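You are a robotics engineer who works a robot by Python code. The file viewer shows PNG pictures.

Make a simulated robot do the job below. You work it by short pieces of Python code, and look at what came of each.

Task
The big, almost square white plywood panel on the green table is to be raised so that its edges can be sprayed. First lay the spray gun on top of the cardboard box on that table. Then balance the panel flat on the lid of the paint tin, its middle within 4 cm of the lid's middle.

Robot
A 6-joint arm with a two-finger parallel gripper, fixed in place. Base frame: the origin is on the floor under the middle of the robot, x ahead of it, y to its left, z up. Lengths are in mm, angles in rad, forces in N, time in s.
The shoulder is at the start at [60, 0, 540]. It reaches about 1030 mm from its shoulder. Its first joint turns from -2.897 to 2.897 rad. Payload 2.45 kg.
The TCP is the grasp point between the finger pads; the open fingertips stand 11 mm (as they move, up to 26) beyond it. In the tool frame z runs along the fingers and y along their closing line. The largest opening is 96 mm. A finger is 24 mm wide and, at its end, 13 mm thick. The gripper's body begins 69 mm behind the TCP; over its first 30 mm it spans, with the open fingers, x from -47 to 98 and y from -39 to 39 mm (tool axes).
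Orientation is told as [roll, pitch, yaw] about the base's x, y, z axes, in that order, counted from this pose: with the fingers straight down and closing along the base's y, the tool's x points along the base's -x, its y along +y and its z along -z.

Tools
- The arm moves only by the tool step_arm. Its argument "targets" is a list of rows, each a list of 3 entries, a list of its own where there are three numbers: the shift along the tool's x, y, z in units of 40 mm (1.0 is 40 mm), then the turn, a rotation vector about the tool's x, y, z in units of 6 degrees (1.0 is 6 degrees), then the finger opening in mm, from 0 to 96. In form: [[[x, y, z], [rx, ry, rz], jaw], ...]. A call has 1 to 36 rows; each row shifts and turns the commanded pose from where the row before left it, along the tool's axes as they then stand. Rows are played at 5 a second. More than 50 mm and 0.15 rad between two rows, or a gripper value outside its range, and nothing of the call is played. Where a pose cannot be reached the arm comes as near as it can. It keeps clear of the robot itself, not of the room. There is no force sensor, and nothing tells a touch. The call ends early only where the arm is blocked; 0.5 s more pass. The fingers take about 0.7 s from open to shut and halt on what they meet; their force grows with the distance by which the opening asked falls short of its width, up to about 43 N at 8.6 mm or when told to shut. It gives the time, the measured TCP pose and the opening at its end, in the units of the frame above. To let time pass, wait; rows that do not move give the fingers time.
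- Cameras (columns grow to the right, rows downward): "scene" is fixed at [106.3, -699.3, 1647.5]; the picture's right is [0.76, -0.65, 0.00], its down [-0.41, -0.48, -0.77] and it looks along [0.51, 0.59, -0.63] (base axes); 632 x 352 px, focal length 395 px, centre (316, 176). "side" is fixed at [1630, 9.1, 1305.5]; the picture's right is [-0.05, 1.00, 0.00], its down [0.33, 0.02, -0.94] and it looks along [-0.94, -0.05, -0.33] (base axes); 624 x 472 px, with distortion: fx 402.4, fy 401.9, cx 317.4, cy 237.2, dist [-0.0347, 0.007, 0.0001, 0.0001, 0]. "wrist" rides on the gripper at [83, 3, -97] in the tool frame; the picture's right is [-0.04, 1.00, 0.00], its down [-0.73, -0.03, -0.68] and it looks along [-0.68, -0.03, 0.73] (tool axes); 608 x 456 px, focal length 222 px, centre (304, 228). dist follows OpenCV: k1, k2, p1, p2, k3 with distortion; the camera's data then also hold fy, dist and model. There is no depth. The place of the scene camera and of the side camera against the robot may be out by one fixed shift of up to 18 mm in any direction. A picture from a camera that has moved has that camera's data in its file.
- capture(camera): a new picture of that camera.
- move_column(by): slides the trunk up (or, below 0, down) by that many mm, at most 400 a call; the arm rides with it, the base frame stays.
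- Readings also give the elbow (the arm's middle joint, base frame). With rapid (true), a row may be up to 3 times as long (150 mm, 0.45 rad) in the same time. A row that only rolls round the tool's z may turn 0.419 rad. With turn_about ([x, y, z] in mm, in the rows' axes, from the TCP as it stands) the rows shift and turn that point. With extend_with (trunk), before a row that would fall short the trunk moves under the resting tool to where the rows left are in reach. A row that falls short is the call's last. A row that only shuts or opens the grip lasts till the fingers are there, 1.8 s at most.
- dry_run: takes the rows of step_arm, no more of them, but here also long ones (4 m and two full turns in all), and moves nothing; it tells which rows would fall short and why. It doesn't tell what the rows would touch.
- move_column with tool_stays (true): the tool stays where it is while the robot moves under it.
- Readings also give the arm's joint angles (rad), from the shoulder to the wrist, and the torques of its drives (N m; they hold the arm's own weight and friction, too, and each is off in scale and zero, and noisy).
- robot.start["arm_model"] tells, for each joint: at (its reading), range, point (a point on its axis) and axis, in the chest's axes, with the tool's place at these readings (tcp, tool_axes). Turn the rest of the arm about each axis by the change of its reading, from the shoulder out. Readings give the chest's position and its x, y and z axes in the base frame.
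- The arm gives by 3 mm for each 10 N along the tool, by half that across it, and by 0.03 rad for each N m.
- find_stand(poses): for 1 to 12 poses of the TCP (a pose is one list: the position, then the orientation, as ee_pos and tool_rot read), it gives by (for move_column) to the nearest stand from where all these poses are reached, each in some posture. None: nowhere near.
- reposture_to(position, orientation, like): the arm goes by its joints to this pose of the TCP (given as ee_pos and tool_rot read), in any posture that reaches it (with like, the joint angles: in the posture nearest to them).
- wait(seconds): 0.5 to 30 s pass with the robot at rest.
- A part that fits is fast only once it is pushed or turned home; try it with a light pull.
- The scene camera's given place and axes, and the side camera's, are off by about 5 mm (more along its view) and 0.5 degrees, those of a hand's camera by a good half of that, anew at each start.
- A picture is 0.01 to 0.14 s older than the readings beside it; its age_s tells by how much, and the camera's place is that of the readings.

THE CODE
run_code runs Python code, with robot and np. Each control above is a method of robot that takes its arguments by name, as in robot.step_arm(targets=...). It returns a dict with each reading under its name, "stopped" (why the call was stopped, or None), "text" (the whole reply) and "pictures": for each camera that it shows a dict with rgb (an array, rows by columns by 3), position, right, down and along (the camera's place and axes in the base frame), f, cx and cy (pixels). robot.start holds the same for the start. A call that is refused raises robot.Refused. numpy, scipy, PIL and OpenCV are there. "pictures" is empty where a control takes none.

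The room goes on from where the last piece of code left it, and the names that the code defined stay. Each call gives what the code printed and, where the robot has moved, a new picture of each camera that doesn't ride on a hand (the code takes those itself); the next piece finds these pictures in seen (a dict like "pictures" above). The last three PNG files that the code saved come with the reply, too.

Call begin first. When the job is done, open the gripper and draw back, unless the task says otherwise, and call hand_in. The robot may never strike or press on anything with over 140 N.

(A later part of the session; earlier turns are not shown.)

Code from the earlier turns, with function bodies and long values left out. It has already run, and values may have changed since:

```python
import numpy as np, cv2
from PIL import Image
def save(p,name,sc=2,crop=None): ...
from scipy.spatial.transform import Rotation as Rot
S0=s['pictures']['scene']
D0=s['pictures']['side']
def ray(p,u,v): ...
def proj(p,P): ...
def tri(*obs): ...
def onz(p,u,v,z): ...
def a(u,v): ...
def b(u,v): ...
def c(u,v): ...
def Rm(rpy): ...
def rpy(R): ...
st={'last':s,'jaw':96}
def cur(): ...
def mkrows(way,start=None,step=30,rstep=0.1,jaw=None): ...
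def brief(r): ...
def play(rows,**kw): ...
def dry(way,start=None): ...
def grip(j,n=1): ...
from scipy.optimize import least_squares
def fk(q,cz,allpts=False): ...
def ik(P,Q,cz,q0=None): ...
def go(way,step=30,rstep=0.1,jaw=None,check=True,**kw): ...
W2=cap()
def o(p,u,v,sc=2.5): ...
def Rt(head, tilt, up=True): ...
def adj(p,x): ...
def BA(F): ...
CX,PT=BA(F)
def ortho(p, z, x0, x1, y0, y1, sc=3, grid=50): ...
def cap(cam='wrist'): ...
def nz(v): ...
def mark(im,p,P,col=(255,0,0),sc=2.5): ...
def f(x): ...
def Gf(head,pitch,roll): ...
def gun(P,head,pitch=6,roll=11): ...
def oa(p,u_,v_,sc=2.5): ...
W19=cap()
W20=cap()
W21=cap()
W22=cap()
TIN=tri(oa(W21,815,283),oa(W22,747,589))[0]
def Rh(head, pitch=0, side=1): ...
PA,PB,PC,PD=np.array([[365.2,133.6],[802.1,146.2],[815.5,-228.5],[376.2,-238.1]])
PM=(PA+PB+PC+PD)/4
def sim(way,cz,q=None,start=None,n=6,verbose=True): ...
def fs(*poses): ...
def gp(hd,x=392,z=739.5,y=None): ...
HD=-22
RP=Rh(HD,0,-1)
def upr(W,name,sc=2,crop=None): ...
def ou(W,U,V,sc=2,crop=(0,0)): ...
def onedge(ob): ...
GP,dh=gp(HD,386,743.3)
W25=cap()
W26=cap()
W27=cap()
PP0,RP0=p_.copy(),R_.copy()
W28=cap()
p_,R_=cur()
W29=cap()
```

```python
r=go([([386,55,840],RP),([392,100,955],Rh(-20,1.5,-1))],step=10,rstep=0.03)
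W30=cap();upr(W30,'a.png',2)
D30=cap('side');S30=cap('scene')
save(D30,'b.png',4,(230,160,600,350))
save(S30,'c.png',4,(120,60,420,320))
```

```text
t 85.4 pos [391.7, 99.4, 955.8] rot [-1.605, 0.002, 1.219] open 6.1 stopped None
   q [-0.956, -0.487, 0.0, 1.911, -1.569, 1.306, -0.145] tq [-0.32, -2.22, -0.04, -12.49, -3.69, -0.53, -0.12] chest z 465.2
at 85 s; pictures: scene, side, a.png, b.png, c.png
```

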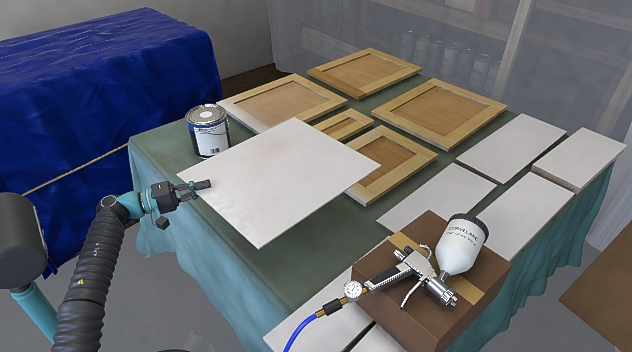

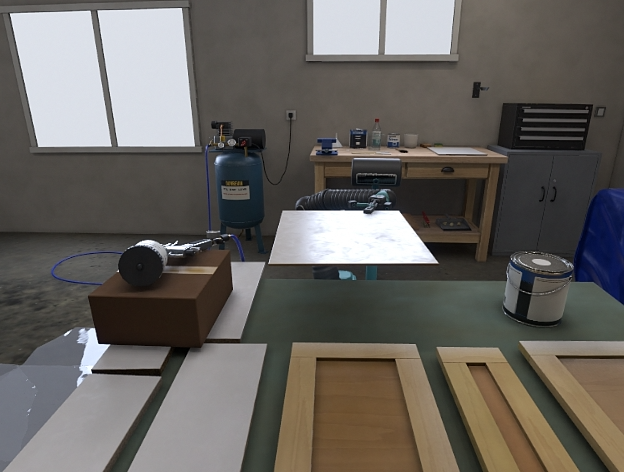

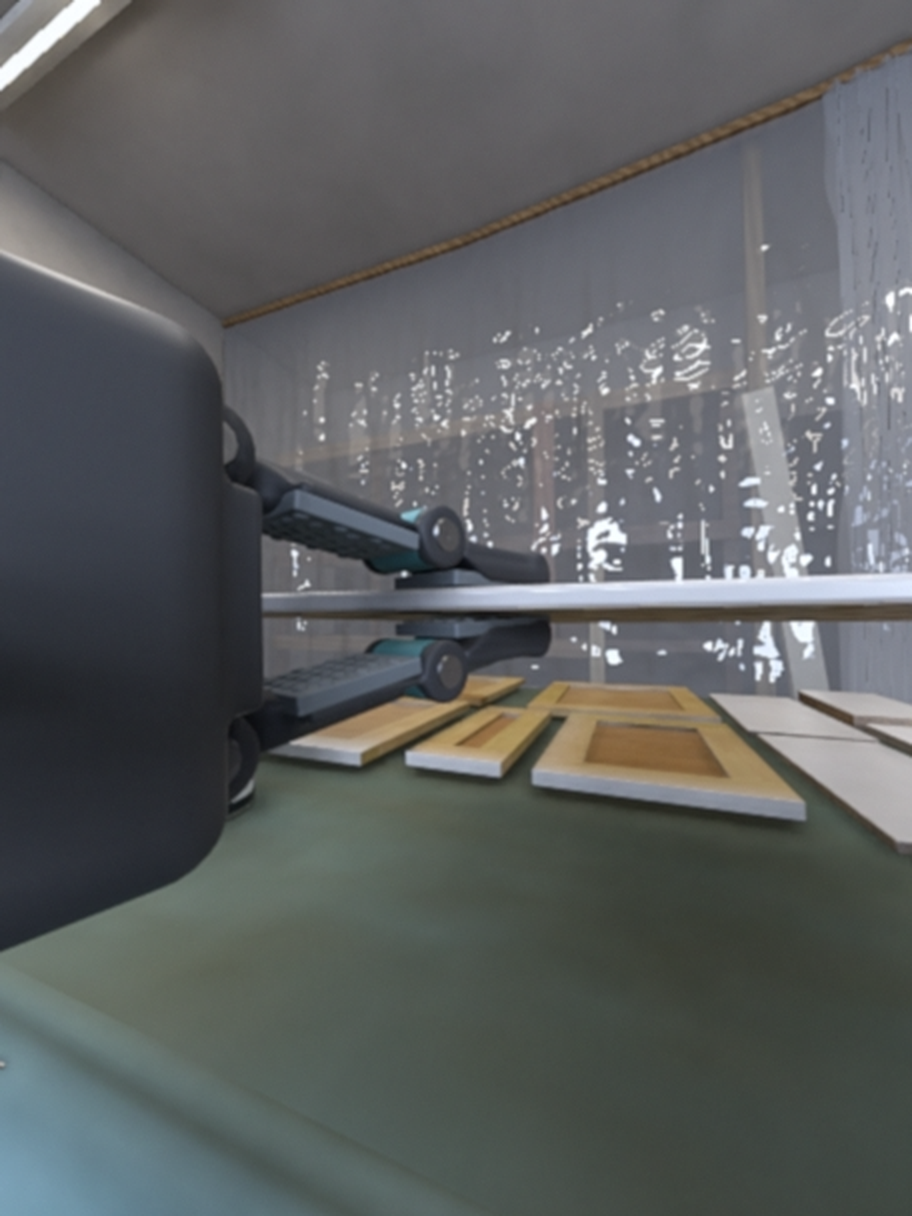

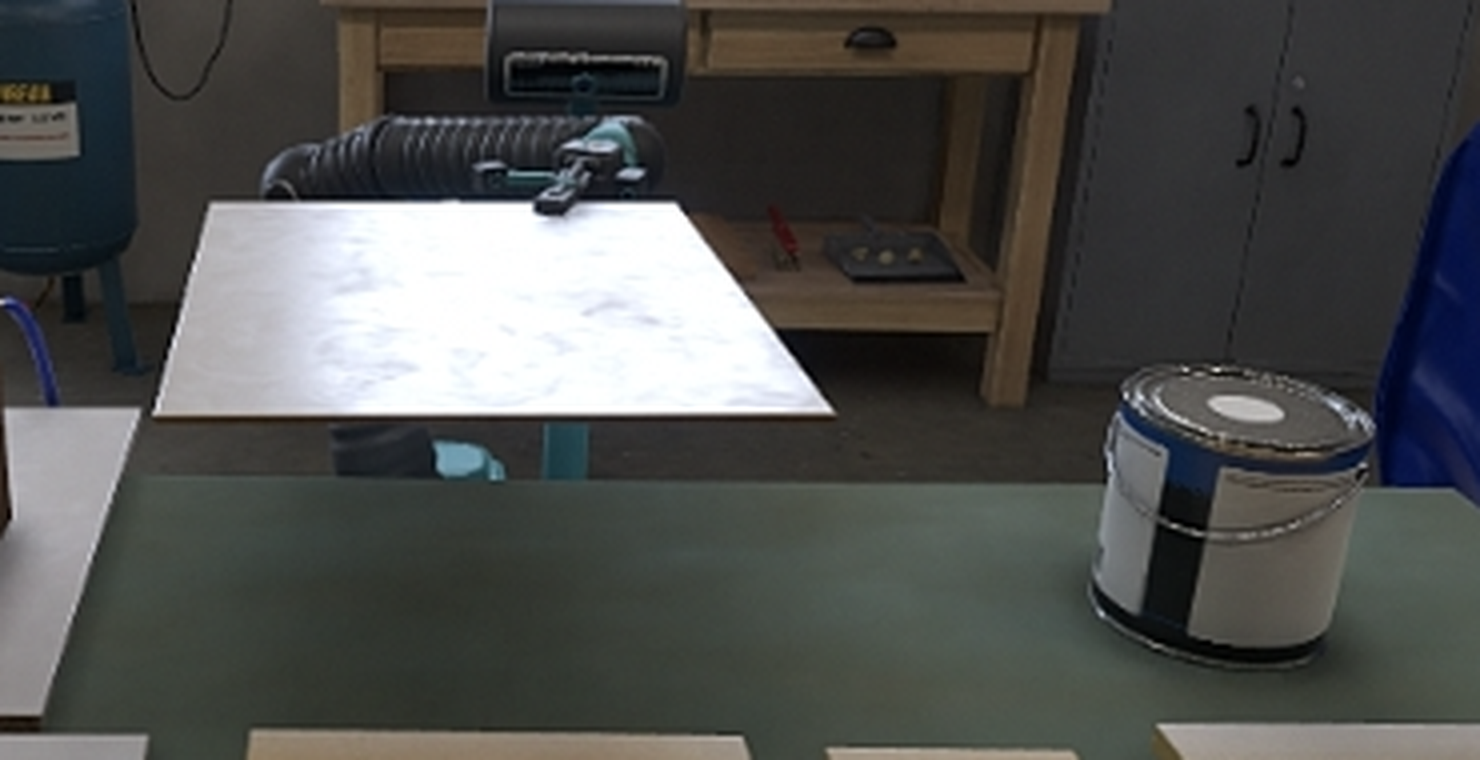

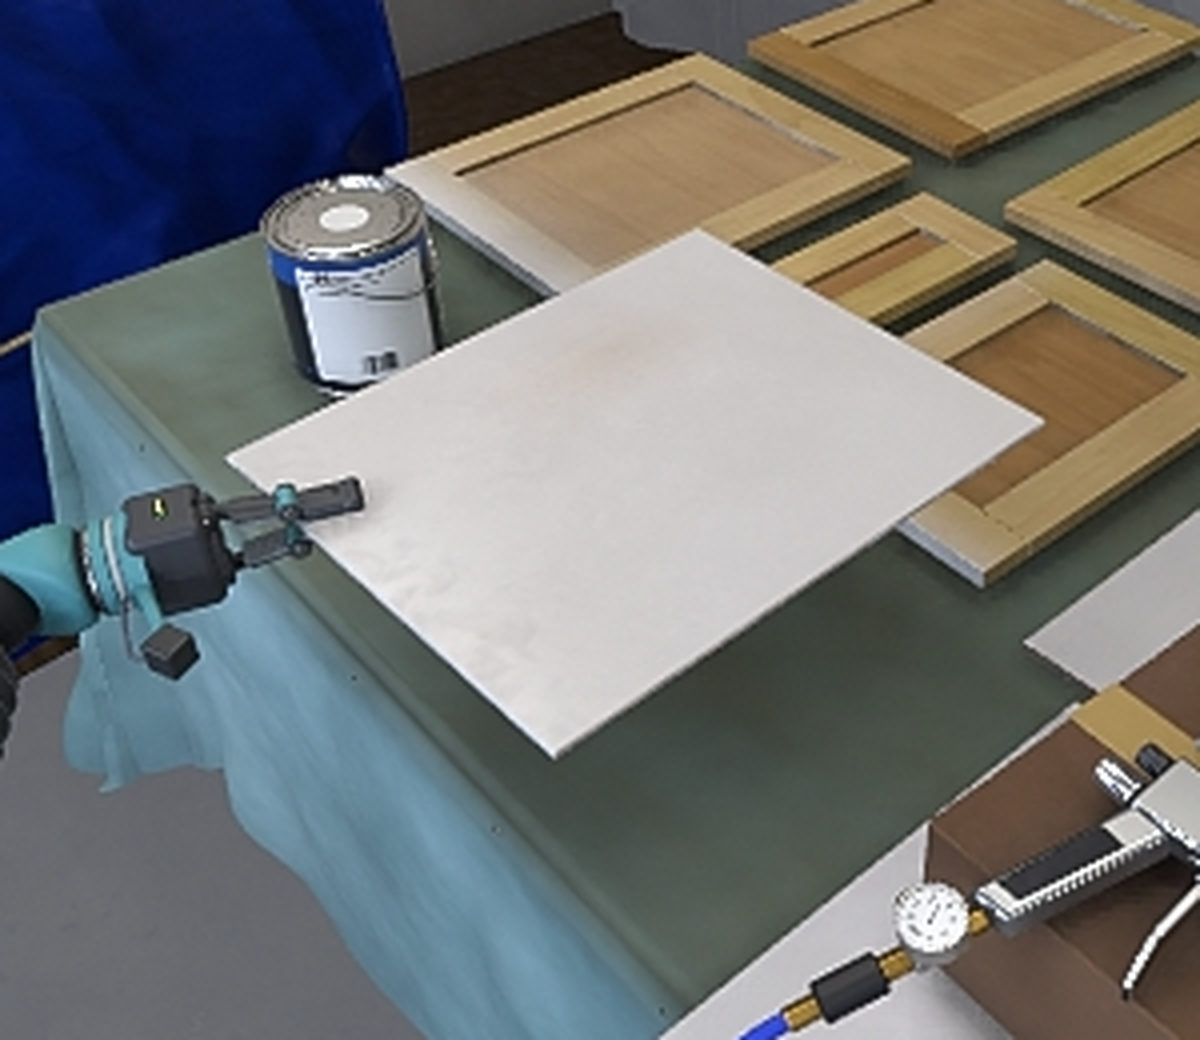

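```python
def px(U,V,sc,cr=(0,0)): return np.array([(U+.5)/sc-.5+cr[0],(V+.5)/sc-.5+cr[1]])
ZT=744.5
door1=tri(oa(W20,522,176),oa(W21,1381,640),oa(W22,1422,921));print(door1)
door2=tri(oa(W20,921,253),oa(W19,190,237,2),oa(W2,688,691));print(door2)
cs=[(np.r_[PA,ZT],px(503,597,2.5)),(np.r_[PB,ZT],px(555,165,3.5,(150,130))),(np.r_[PC,ZT],px(975,588,2.5)),(np.r_[PD,ZT],px(692,806,2.5)),(TIN,px(344,217,4,(120,60))),([562,-311,884],px(880,661,2.5)),([561,-560,884],px(1092,878,2.5)),(door1[0],px(773,405,2.5)),(door2[0],px(915,502,2.5))]
cd=[(np.r_[PA,ZT],px(941,675,2.5)),(np.r_[PD,ZT],px(665,673,2.5)),(TIN,px(1246,409,4,(230,160))),([562,-311,884],px(575,625,2.5)),([561,-560,884],px(368,621,2.5)),(door1[0],px(1040,860,2.5)),(door2[0],px(731,857,2.5))]
def adj2(p,x):
    q=dict(p);Rc=np.c_[p['right'],p['down'],p['along']]
    q['position']=p['position']+x[:3];q['right'],q['down'],q['along']=(Rc@Rot.from_rotvec(x[3:6]).as_matrix()).T
    return q
def cal(p,cs):
    f=lambda x: np.r_[np.concatenate([proj(adj2(p,x),P)-uv for P,uv in cs])/0.7,x[:3]/12,x[3:]/0.009]
    s_=least_squares(f,np.zeros(6),x_scale=[1,1,1,.001,.001,.001]);print(s_.x[:3].round(1),np.degrees(s_.x[3:]).round(2),(s_.fun[:-6]*.7).round(1));return adj2(p,s_.x)
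SC=cal(S0,cs);DC=cal(D0,cd)
def corners(sp,dp):
    out=[]
    for a_,b_ in zip(sp,dp):
        X,e=tri((SC,*a_),(DC,*b_));print(X,e);out.append(X)
    return np.array(out)
K=corners([px(U,V,4,(120,60)) for U,V in[(226,459),(699,227),(1044,421),(554,754)]],[px(U,V,4,(230,160)) for U,V in[(678,203),(836,412),(153,414),(210,202)]])
p_,R_=cur()
print('mid',K.mean(0),'in tool',R_.T@(K.mean(0)-p_),'expected',RP0.T@(np.r_[PM,746]-PP0))
print((K-p_)@R_)
```

```text
(array([833.8, 182.1, 765.6]), [0.8, 1.4, 1.8])
(array([ 843.2, -101.1,  766.4]), [1.0, 1.2, 1.5])
[22.3  2.4 17. ] [-1.27 -0.71 -0.35] [-0.8 -0.2  0.7 -1.1  0.4 -0.4 -1.9  1.4 -0.2 -1.6 -0.1  4.   0.7 -4.8
  0.4  1.   1.3  2.4]
[  3.6 -14.   -4.3] [ 0.3  -0.01 -0.04] [-0.3 -0.1  1.5 -0.2 -0.  -0.1 -0.1  0.1 -0.7 -0.  -0.4  0.2  0.1  0.1]
[369.6 197.3 955.7] [0.8, 0.8]
[804.7 222.1 956.4] [0.9, 0.9]
[ 829.4 -149.6  959.8] [2.7, 2.7]
[ 396.3 -175.8  960.6] [2.5, 2.5]
mid [600.     23.5   958.125] in tool [ -0.52081368   5.25667702 221.6465694 ] expected [-1.23743261e-01 -2.25477234e+00  2.20111593e+02]
[[ -84.28884824   -1.93163591  -54.44711972]
 [-257.49702332   10.69816932  345.26146926]
 [  82.9331775    13.15357382  496.53535782]
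 [ 256.76943932   -0.89339914   99.23657022]]
at 85 s; pictures: none, as the robot has not moved
```

```python
cs[6]=([561,-560,884],px(832,737,3.5,(200,130)))
SC=cal(S0,cs)
K=corners([px(U,V,4,(120,60)) for U,V in[(226,459),(699,227),(1044,421),(554,754)]],[px(U,V,4,(230,160)) for U,V in[(678,203),(836,412),(153,414),(210,202)]])
print('in tool',R_.T@(K.mean(0)-p_));print((K-p_)@R_)
print('tarp',tri(oa(W21,45,452),oa(W22,5,622)),tri(oa(W21,352,140),oa(W22,392,310)))
RT=Rh(15,1.7,-1)
PT_=np.r_[TIN[:2]-221*RT[:2,2],950]
r=go([([410,300,958],Rh(-2,1.7,-1)),(PT_,RT)],step=13,rstep=0.025)
W31=cap();upr(W31,'a.png',2)
D31=cap('side');S31=cap('scene')
save(D31,'b.png',5,(380,170,624,350))
save(S31,'c.png',5,(90,30,330,210))
```

```text
[ 5.6 -8.9  9.8] [-0.5  -0.4   0.04] [-0.2 -0.4  0.1 -0.8 -0.1 -1.9 -0.7 -1.  -0.4  0.1  0.4  0.8  0.4  0.
 -0.3  1.6  0.6  1.7]
[367.5 197.9 955.4] [0.4, 0.4]
[807.6 221.5 957.8] [0.6, 0.6]
[ 828.5 -151.8  958.4] [0.5, 0.5]
[ 390.4 -177.7  958.2] [1.3, 1.3]
in tool [  0.95693449   5.89816178 220.56906875]
[[ -84.12907389   -1.70597717  -56.63425261]
 [-257.93026486    9.39828724  348.23680257]
 [  85.30576049   14.55453209  496.40057698]
 [ 260.58131622    1.34580494   94.27314806]]
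tarp (array([ -88.3, 1112.2,  470.1]), [1.0, 1.0]) (array([ 378.3, 1857.4, -115.5]), [14.1, 14.1])
t 92.2 pos [417.3, 484.4, 950.0] rot [-1.603, 0.01, 1.833] open 6.1 stopped None
   q [-1.246, 0.07, 0.0, 1.435, -1.567, 0.983, -0.065] tq [0.49, -25.71, -0.01, -13.87, -3.27, -0.22, -0.1] chest z 465.3
at 92 s; pictures: scene, side, a.png, b.png, c.png
```

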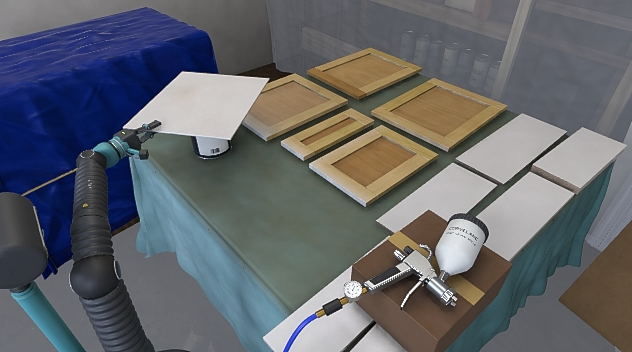

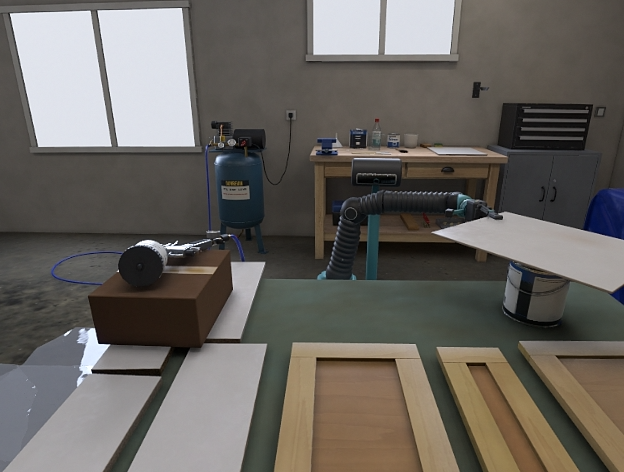

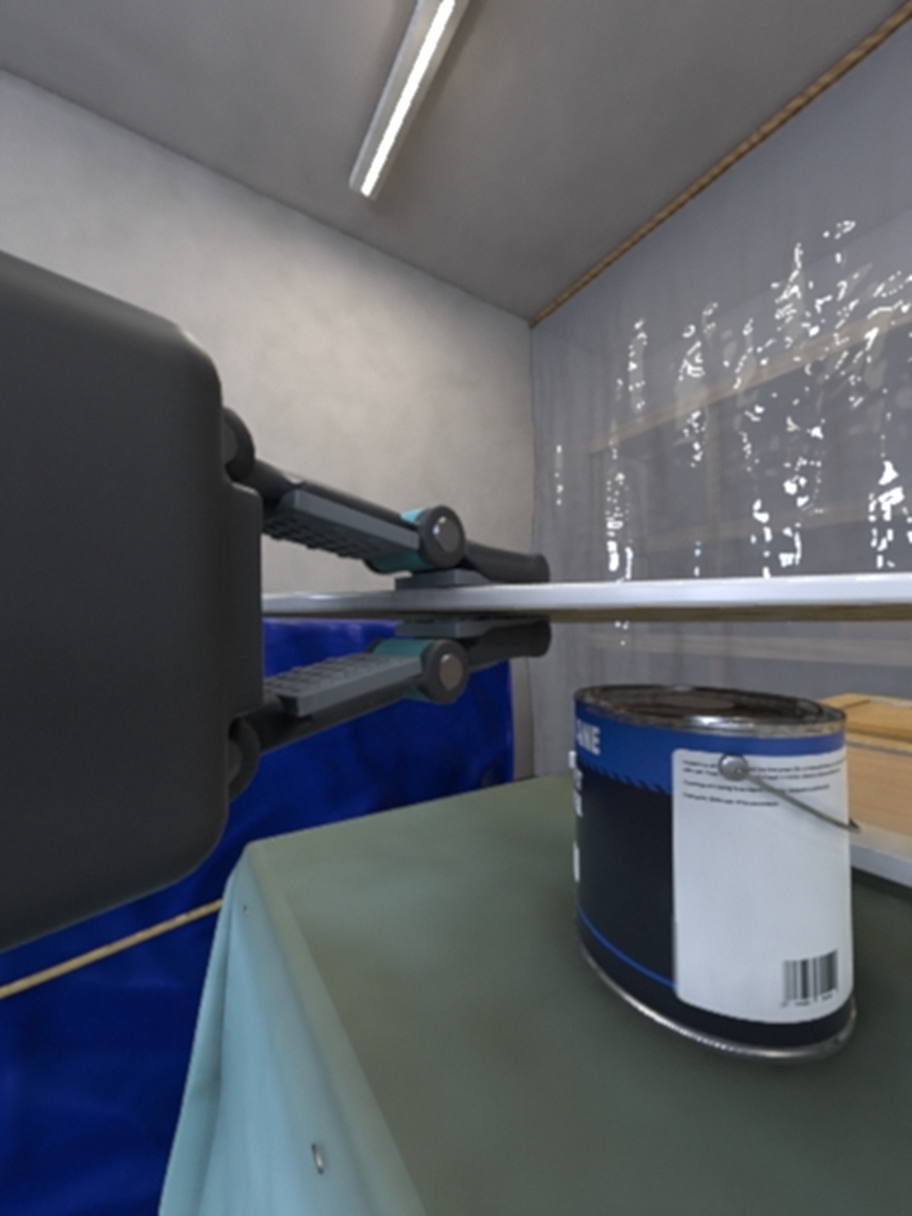

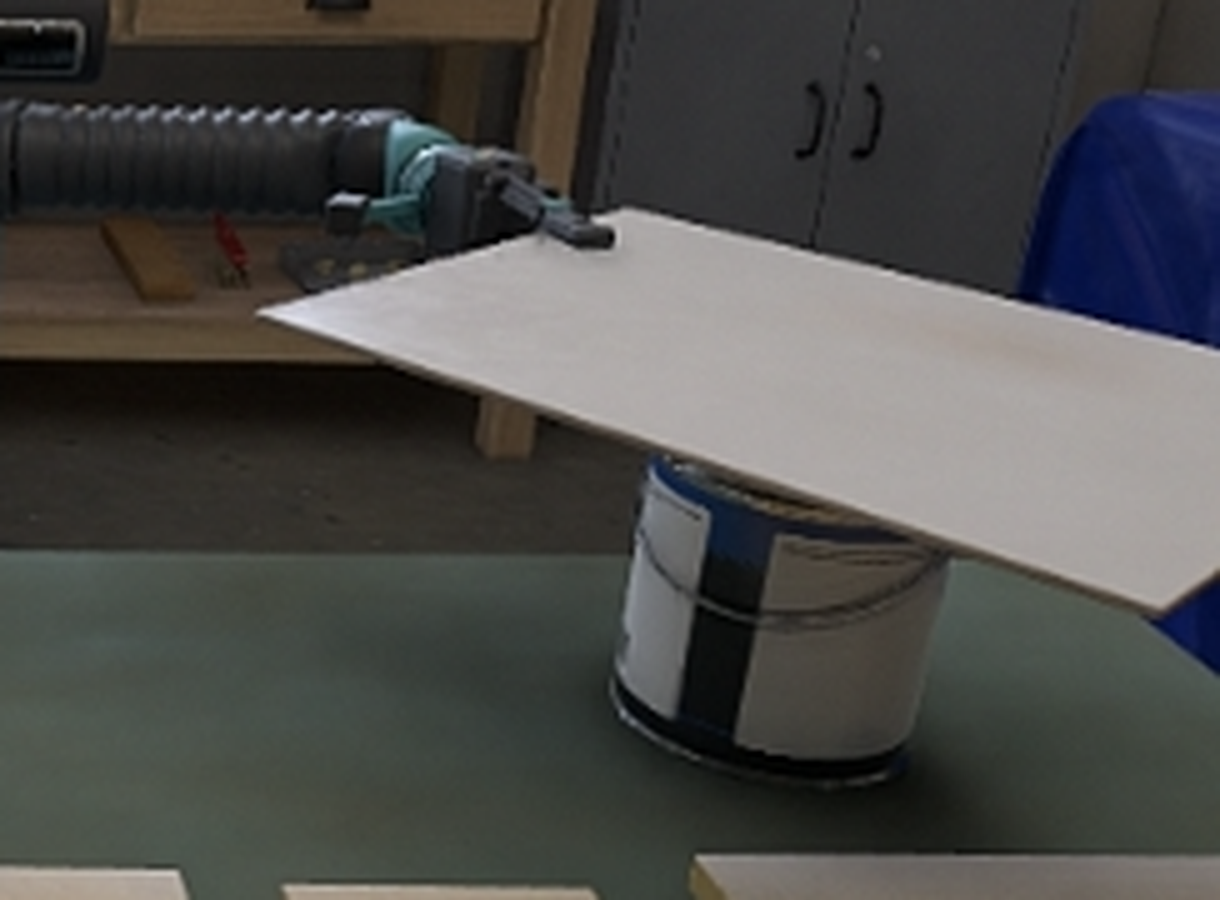

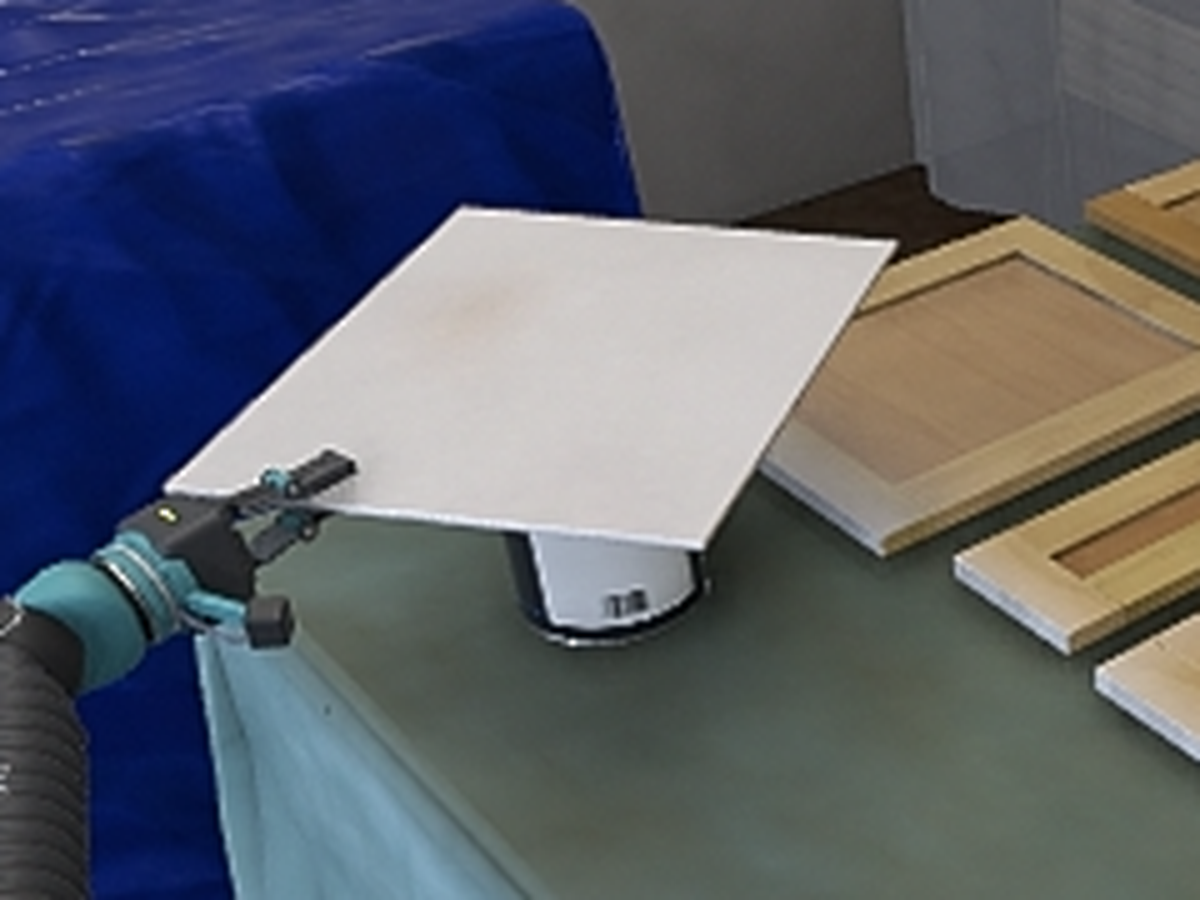

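```python
sp=[px(U,V,5,(90,30)) for U,V in[(164,488),(898,241),(704,544)]]
dp=[px(U,V,5,(380,170)) for U,V in[(624,207),(1162,611),(258,313)]]
K=corners(sp,dp)
Bc=onz(SC,*px(461,207,5,(90,30)),K[:,2].mean());print('B',Bc,'mid',(K[0]+K[1])/2,(Bc+K[2])/2,'tin',TIN)
# rim height from the wrist picture
A31=adj(W31,CX)
im=cv2.resize(np.ascontiguousarray(np.rot90(W31['rgb'],-1))[280:400,260:456],None,fx=6,fy=6,interpolation=cv2.INTER_CUBIC)
for zz,col in((895,(255,0,0)),(901,(0,255,0))):
    for t in np.linspace(0,2*np.pi,40):
        uv=proj(A31,[TIN[0]+74.5*np.cos(t),TIN[1]+74.5*np.sin(t),zz]);U=455-uv[1];V=uv[0]
        cv2.circle(im,(int((U-260+.5)*6),int((V-280+.5)*6)),2,col,-1)
Image.fromarray(im).save('a.png')
r=go([(np.r_[PT_[:2],916],RT)],step=6,rstep=0.025)
W32=cap();upr(W32,'b.png',5,(170,240,456,400))
```

```text
[342.9 545.2 952.7] [0.5, 0.5]
[921.4 529.2 950.6] [0.4, 0.4]
[577.7 255.8 952.6] [0.0, 0.0]
B [684.4 815.  952. ] mid [632.15 537.2  951.65] [631.05 535.4  952.3 ] tin [630.8 540.2 892.5]
t 94.0 pos [416.9, 482.7, 915.1] rot [-1.6, -0.011, 1.829] open 6.1 stopped None
   q [-1.246, 0.058, 0.0, 1.538, -1.623, 0.988, 0.059] tq [0.28, -26.19, -0.05, -14.32, -3.09, 0.38, -0.26] chest z 465.3
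at 94 s; pictures: scene, side, a.png, b.png
```

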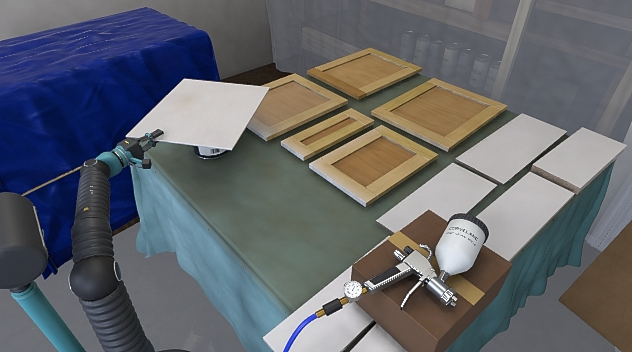

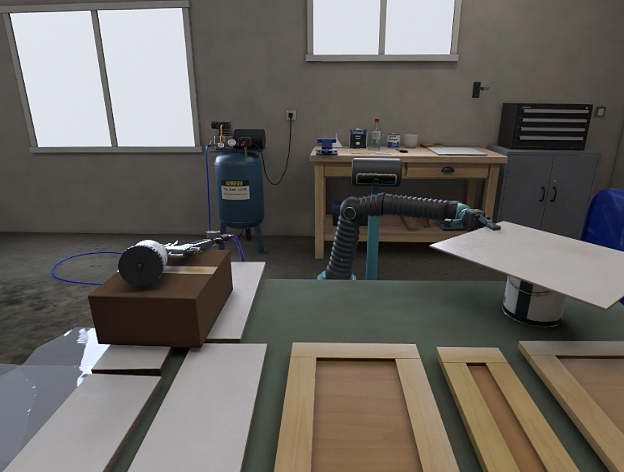

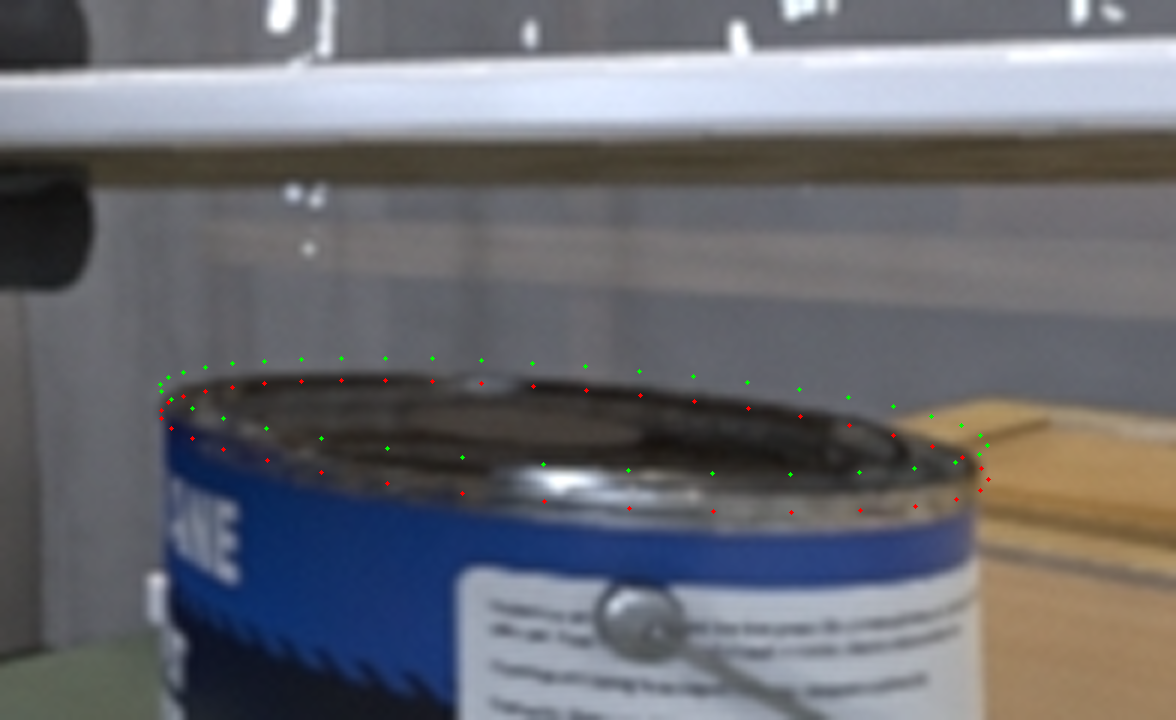

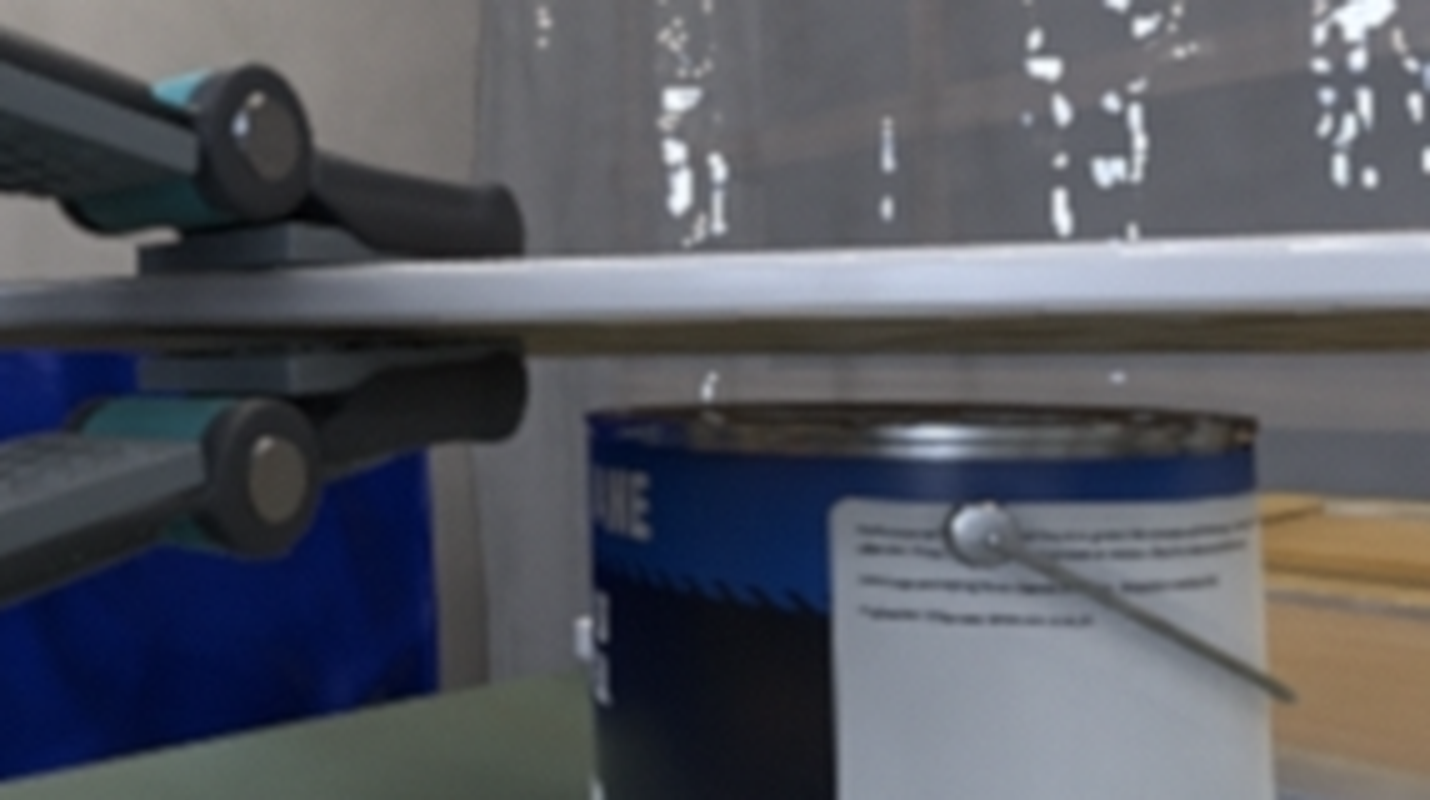

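```python
PT2=np.r_[PT_[0],PT_[1]+2.5,0]
r=go([(PT2+[0,0,906],RT)],step=3)
r=go([(PT2+[0,0,902.5],Rh(15,1.3,-1))],step=1.5,rstep=0.005)
W33=cap();upr(W33,'a.png',5,(170,240,456,400))
r=go([(PT2+[0,0,902],Rh(15,0.2,-1))],step=1.5,rstep=0.006)
W34=cap();upr(W34,'b.png',5,(170,240,456,400))
```

```text
t 95.8 pos [418.8, 485.8, 906.6] rot [-1.599, -0.003, 1.832] open 6.1 stopped None
   q [-1.246, 0.063, 0.0, 1.553, -1.637, 0.986, 0.079] tq [0.04, -24.86, -0.03, -13.82, -3.3, 0.59, -0.08] chest z 465.3
t 96.7 pos [415.6, 485.0, 902.0] rot [-1.596, 0.003, 1.834] open 6.1 stopped None
   q [-1.25, 0.059, 0.0, 1.569, -1.641, 0.99, 0.082] tq [-0.11, -25.71, 0.0, -14.37, -3.2, 0.62, -0.16] chest z 465.2
t 97.8 pos [417.4, 485.7, 902.6] rot [-1.59, 0.0, 1.83] open 6.0 stopped None
   q [-1.246, 0.063, 0.0, 1.559, -1.628, 0.988, 0.075] tq [0.75, -24.28, -0.05, -12.63, -2.4, 0.53, -0.17] chest z 465.3
at 98 s; pictures: scene, side, a.png, b.png
```

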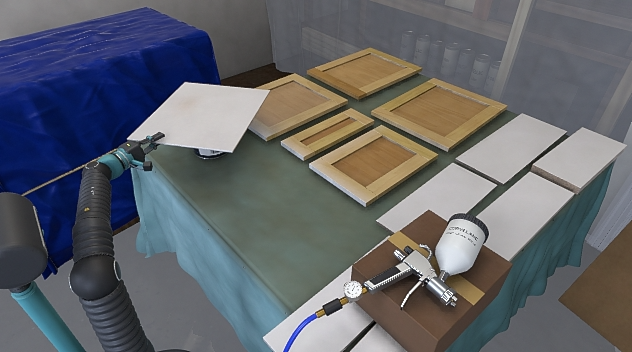

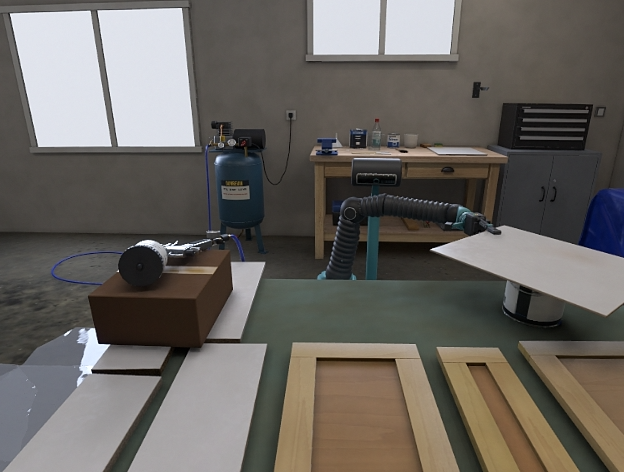

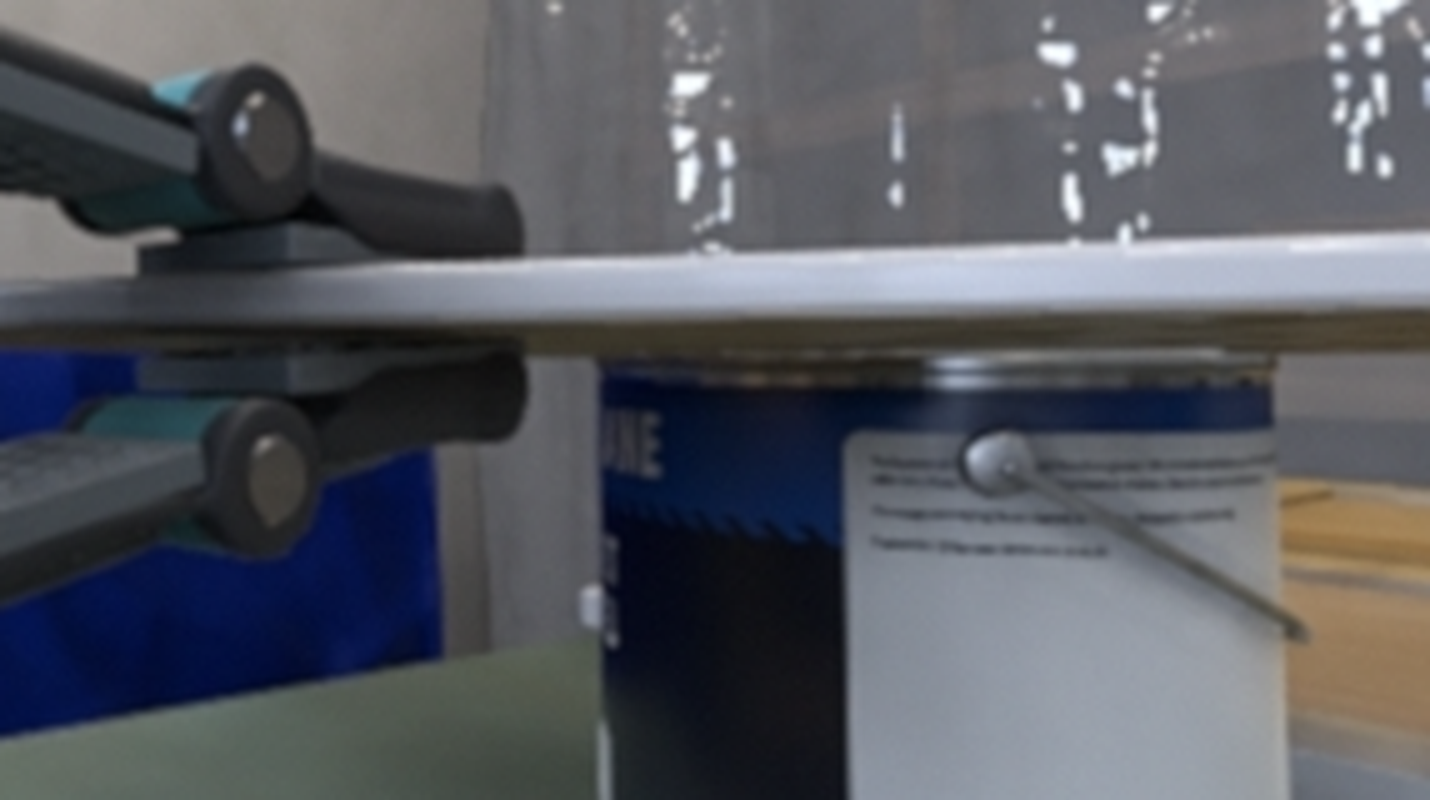

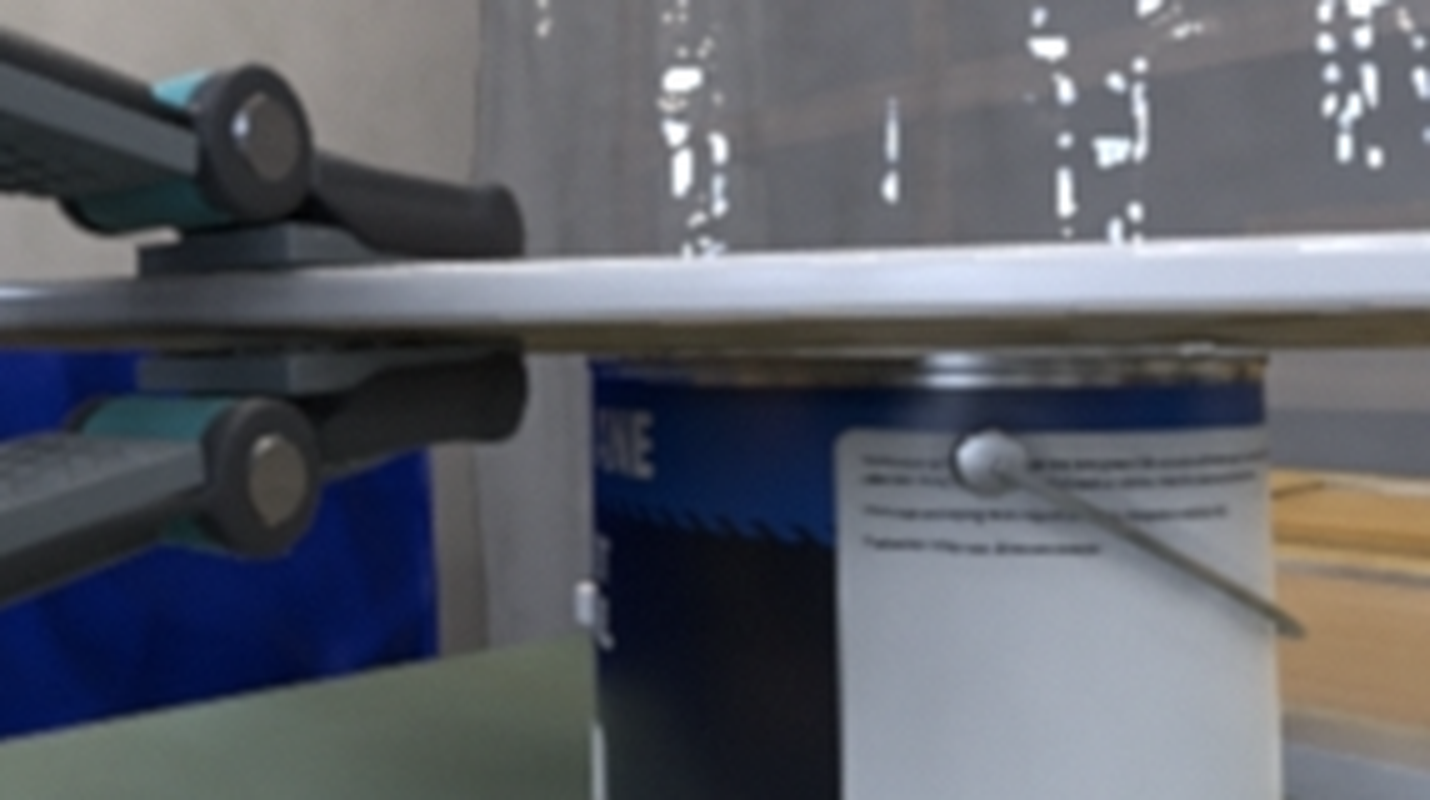

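```python
r=go([(PT2+[0,0,901],Rh(15,0.3,-1))],step=1,rstep=0.006)
play([[[0,0,0],[0,0,0],j] for j in (4,4,8,8,12,12,12)])
W35=cap();upr(W35,'a.png',5,(170,240,456,400))
play([[[0,0,0],[0,0,0],j] for j in (18,26,36,46,46)])
W36=cap();upr(W36,'b.png',5,(170,240,456,400))
```

```text
t 98.7 pos [418.7, 485.7, 901.9] rot [-1.585, -0.003, 1.834] open 6.0 stopped None
   q [-1.243, 0.061, 0.0, 1.559, -1.621, 0.983, 0.072] tq [0.6, -21.55, -0.01, -11.64, -1.86, 0.43, -0.08] chest z 465.3
t 101.0 pos [418.0, 485.9, 901.6] rot [-1.555, 0.003, 1.833] open 11.4 stopped None
   q [-1.243, 0.065, 0.0, 1.545, -1.578, 0.981, 0.031] tq [0.34, -20.87, -0.08, -10.49, -1.3, 0.05, -0.06] chest z 465.3
t 102.7 pos [417.5, 485.9, 901.4] rot [-1.555, 0.003, 1.833] open 46.4 stopped None
   q [-1.244, 0.063, 0.0, 1.545, -1.578, 0.983, 0.031] tq [0.11, -19.95, -0.06, -10.57, -1.21, 0.15, -0.1] chest z 465.3
at 103 s; pictures: scene, side, a.png, b.png
```

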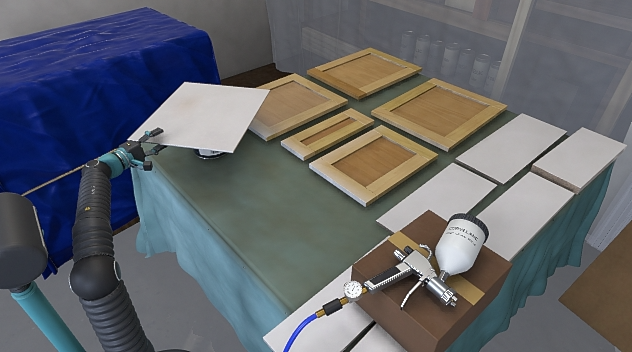

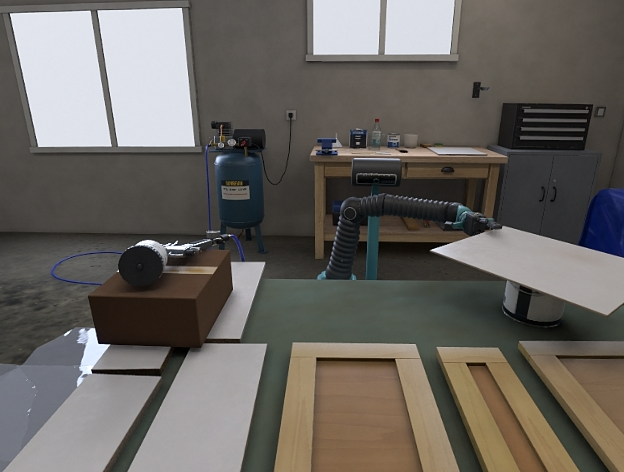

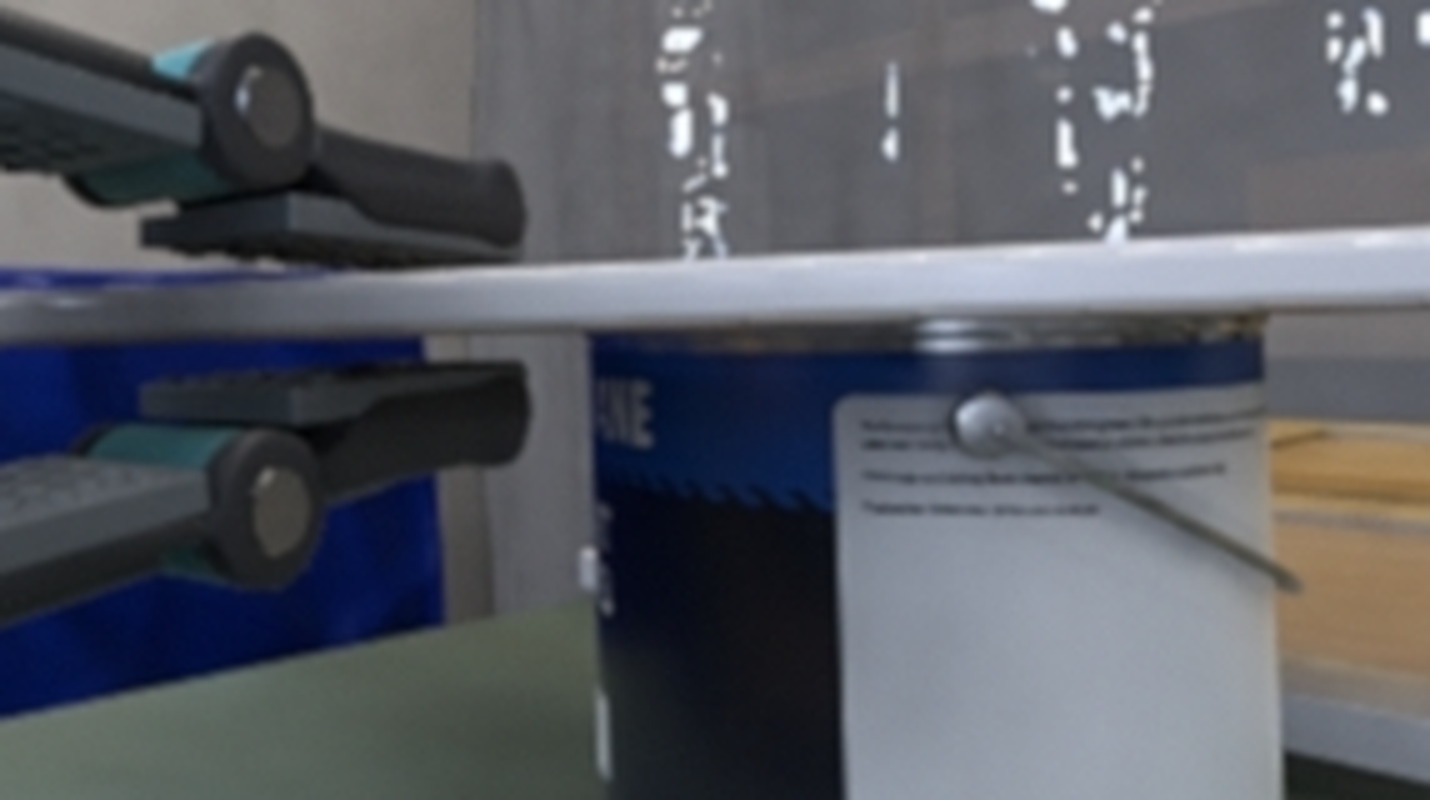

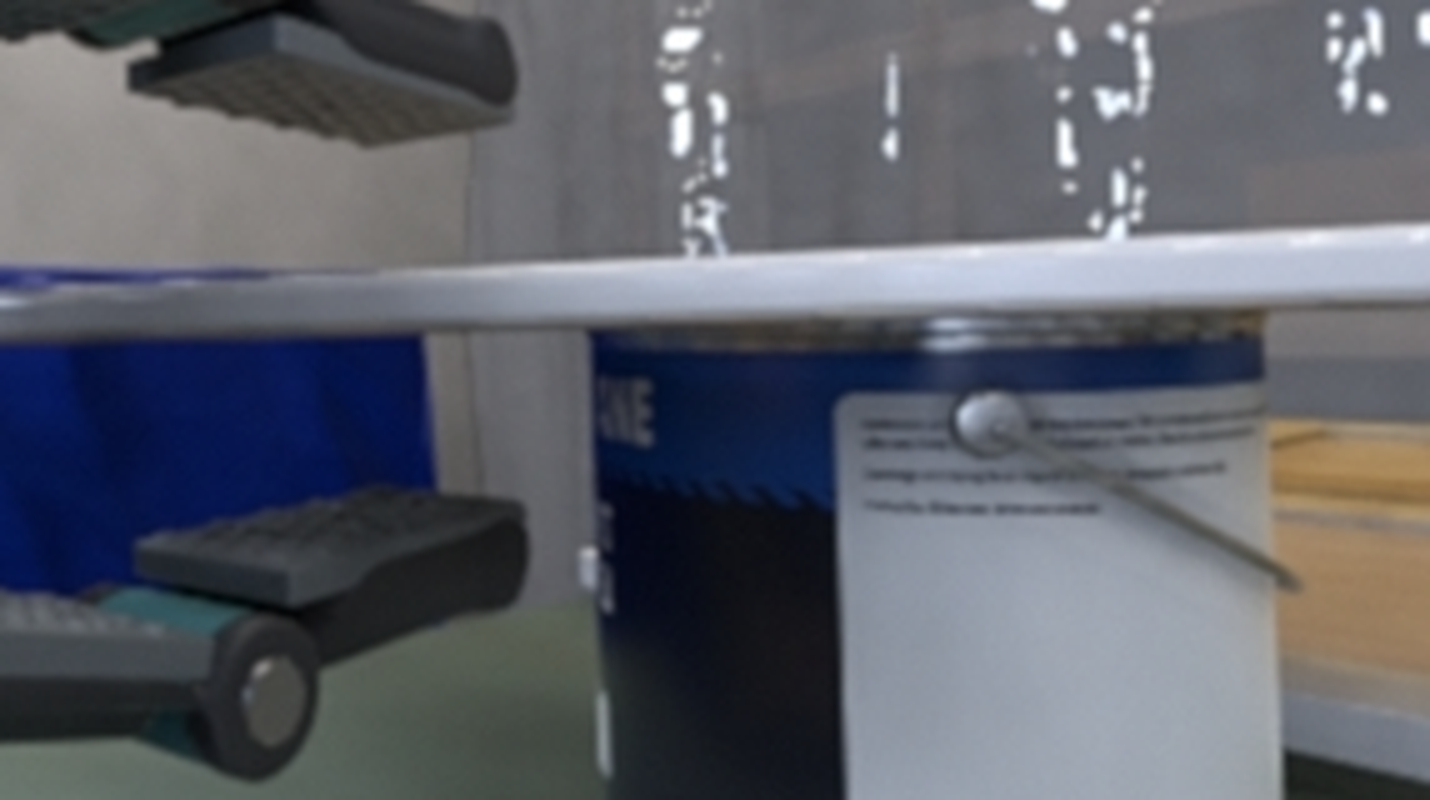

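```python
p_,R_=cur();RL=Rh(15,0,-1)
r=go([(p_-100*RL[:,2],RL)],step=12)
r=go([([330,330,960],Rh(10,0,-1)),([400,180,1020],Rh(0,-10,-1))],step=20,jaw=96)
r=robot.wait(seconds=5);st['last']=r
W37=cap();upr(W37,'a.png',2)
D37=cap('side');S37=cap('scene')
save(D37,'b.png',5,(380,170,624,350))
save(S37,'c.png',5,(90,30,330,210))
```

```text
t 105.0 pos [324.1, 459.9, 900.1] rot [-1.57, -0.005, 1.835] open 46.4 stopped None
   q [-1.449, -0.051, 0.0, 1.679, -1.595, 1.185, 0.068] tq [-0.16, -16.02, -0.01, -10.5, -1.27, 0.34, -0.13] chest z 465.3
t 108.9 pos [396.9, 176.7, 1020.7] rot [-1.404, -0.001, 1.573] open 95.9 stopped None
   q [-0.976, -0.393, 0.0, 1.546, -1.136, 1.117, -0.571] tq [-0.22, -1.81, 0.06, -8.79, -1.15, -0.83, -0.08] chest z 465.3
at 114 s; pictures: scene, side, a.png, b.png, c.png
```

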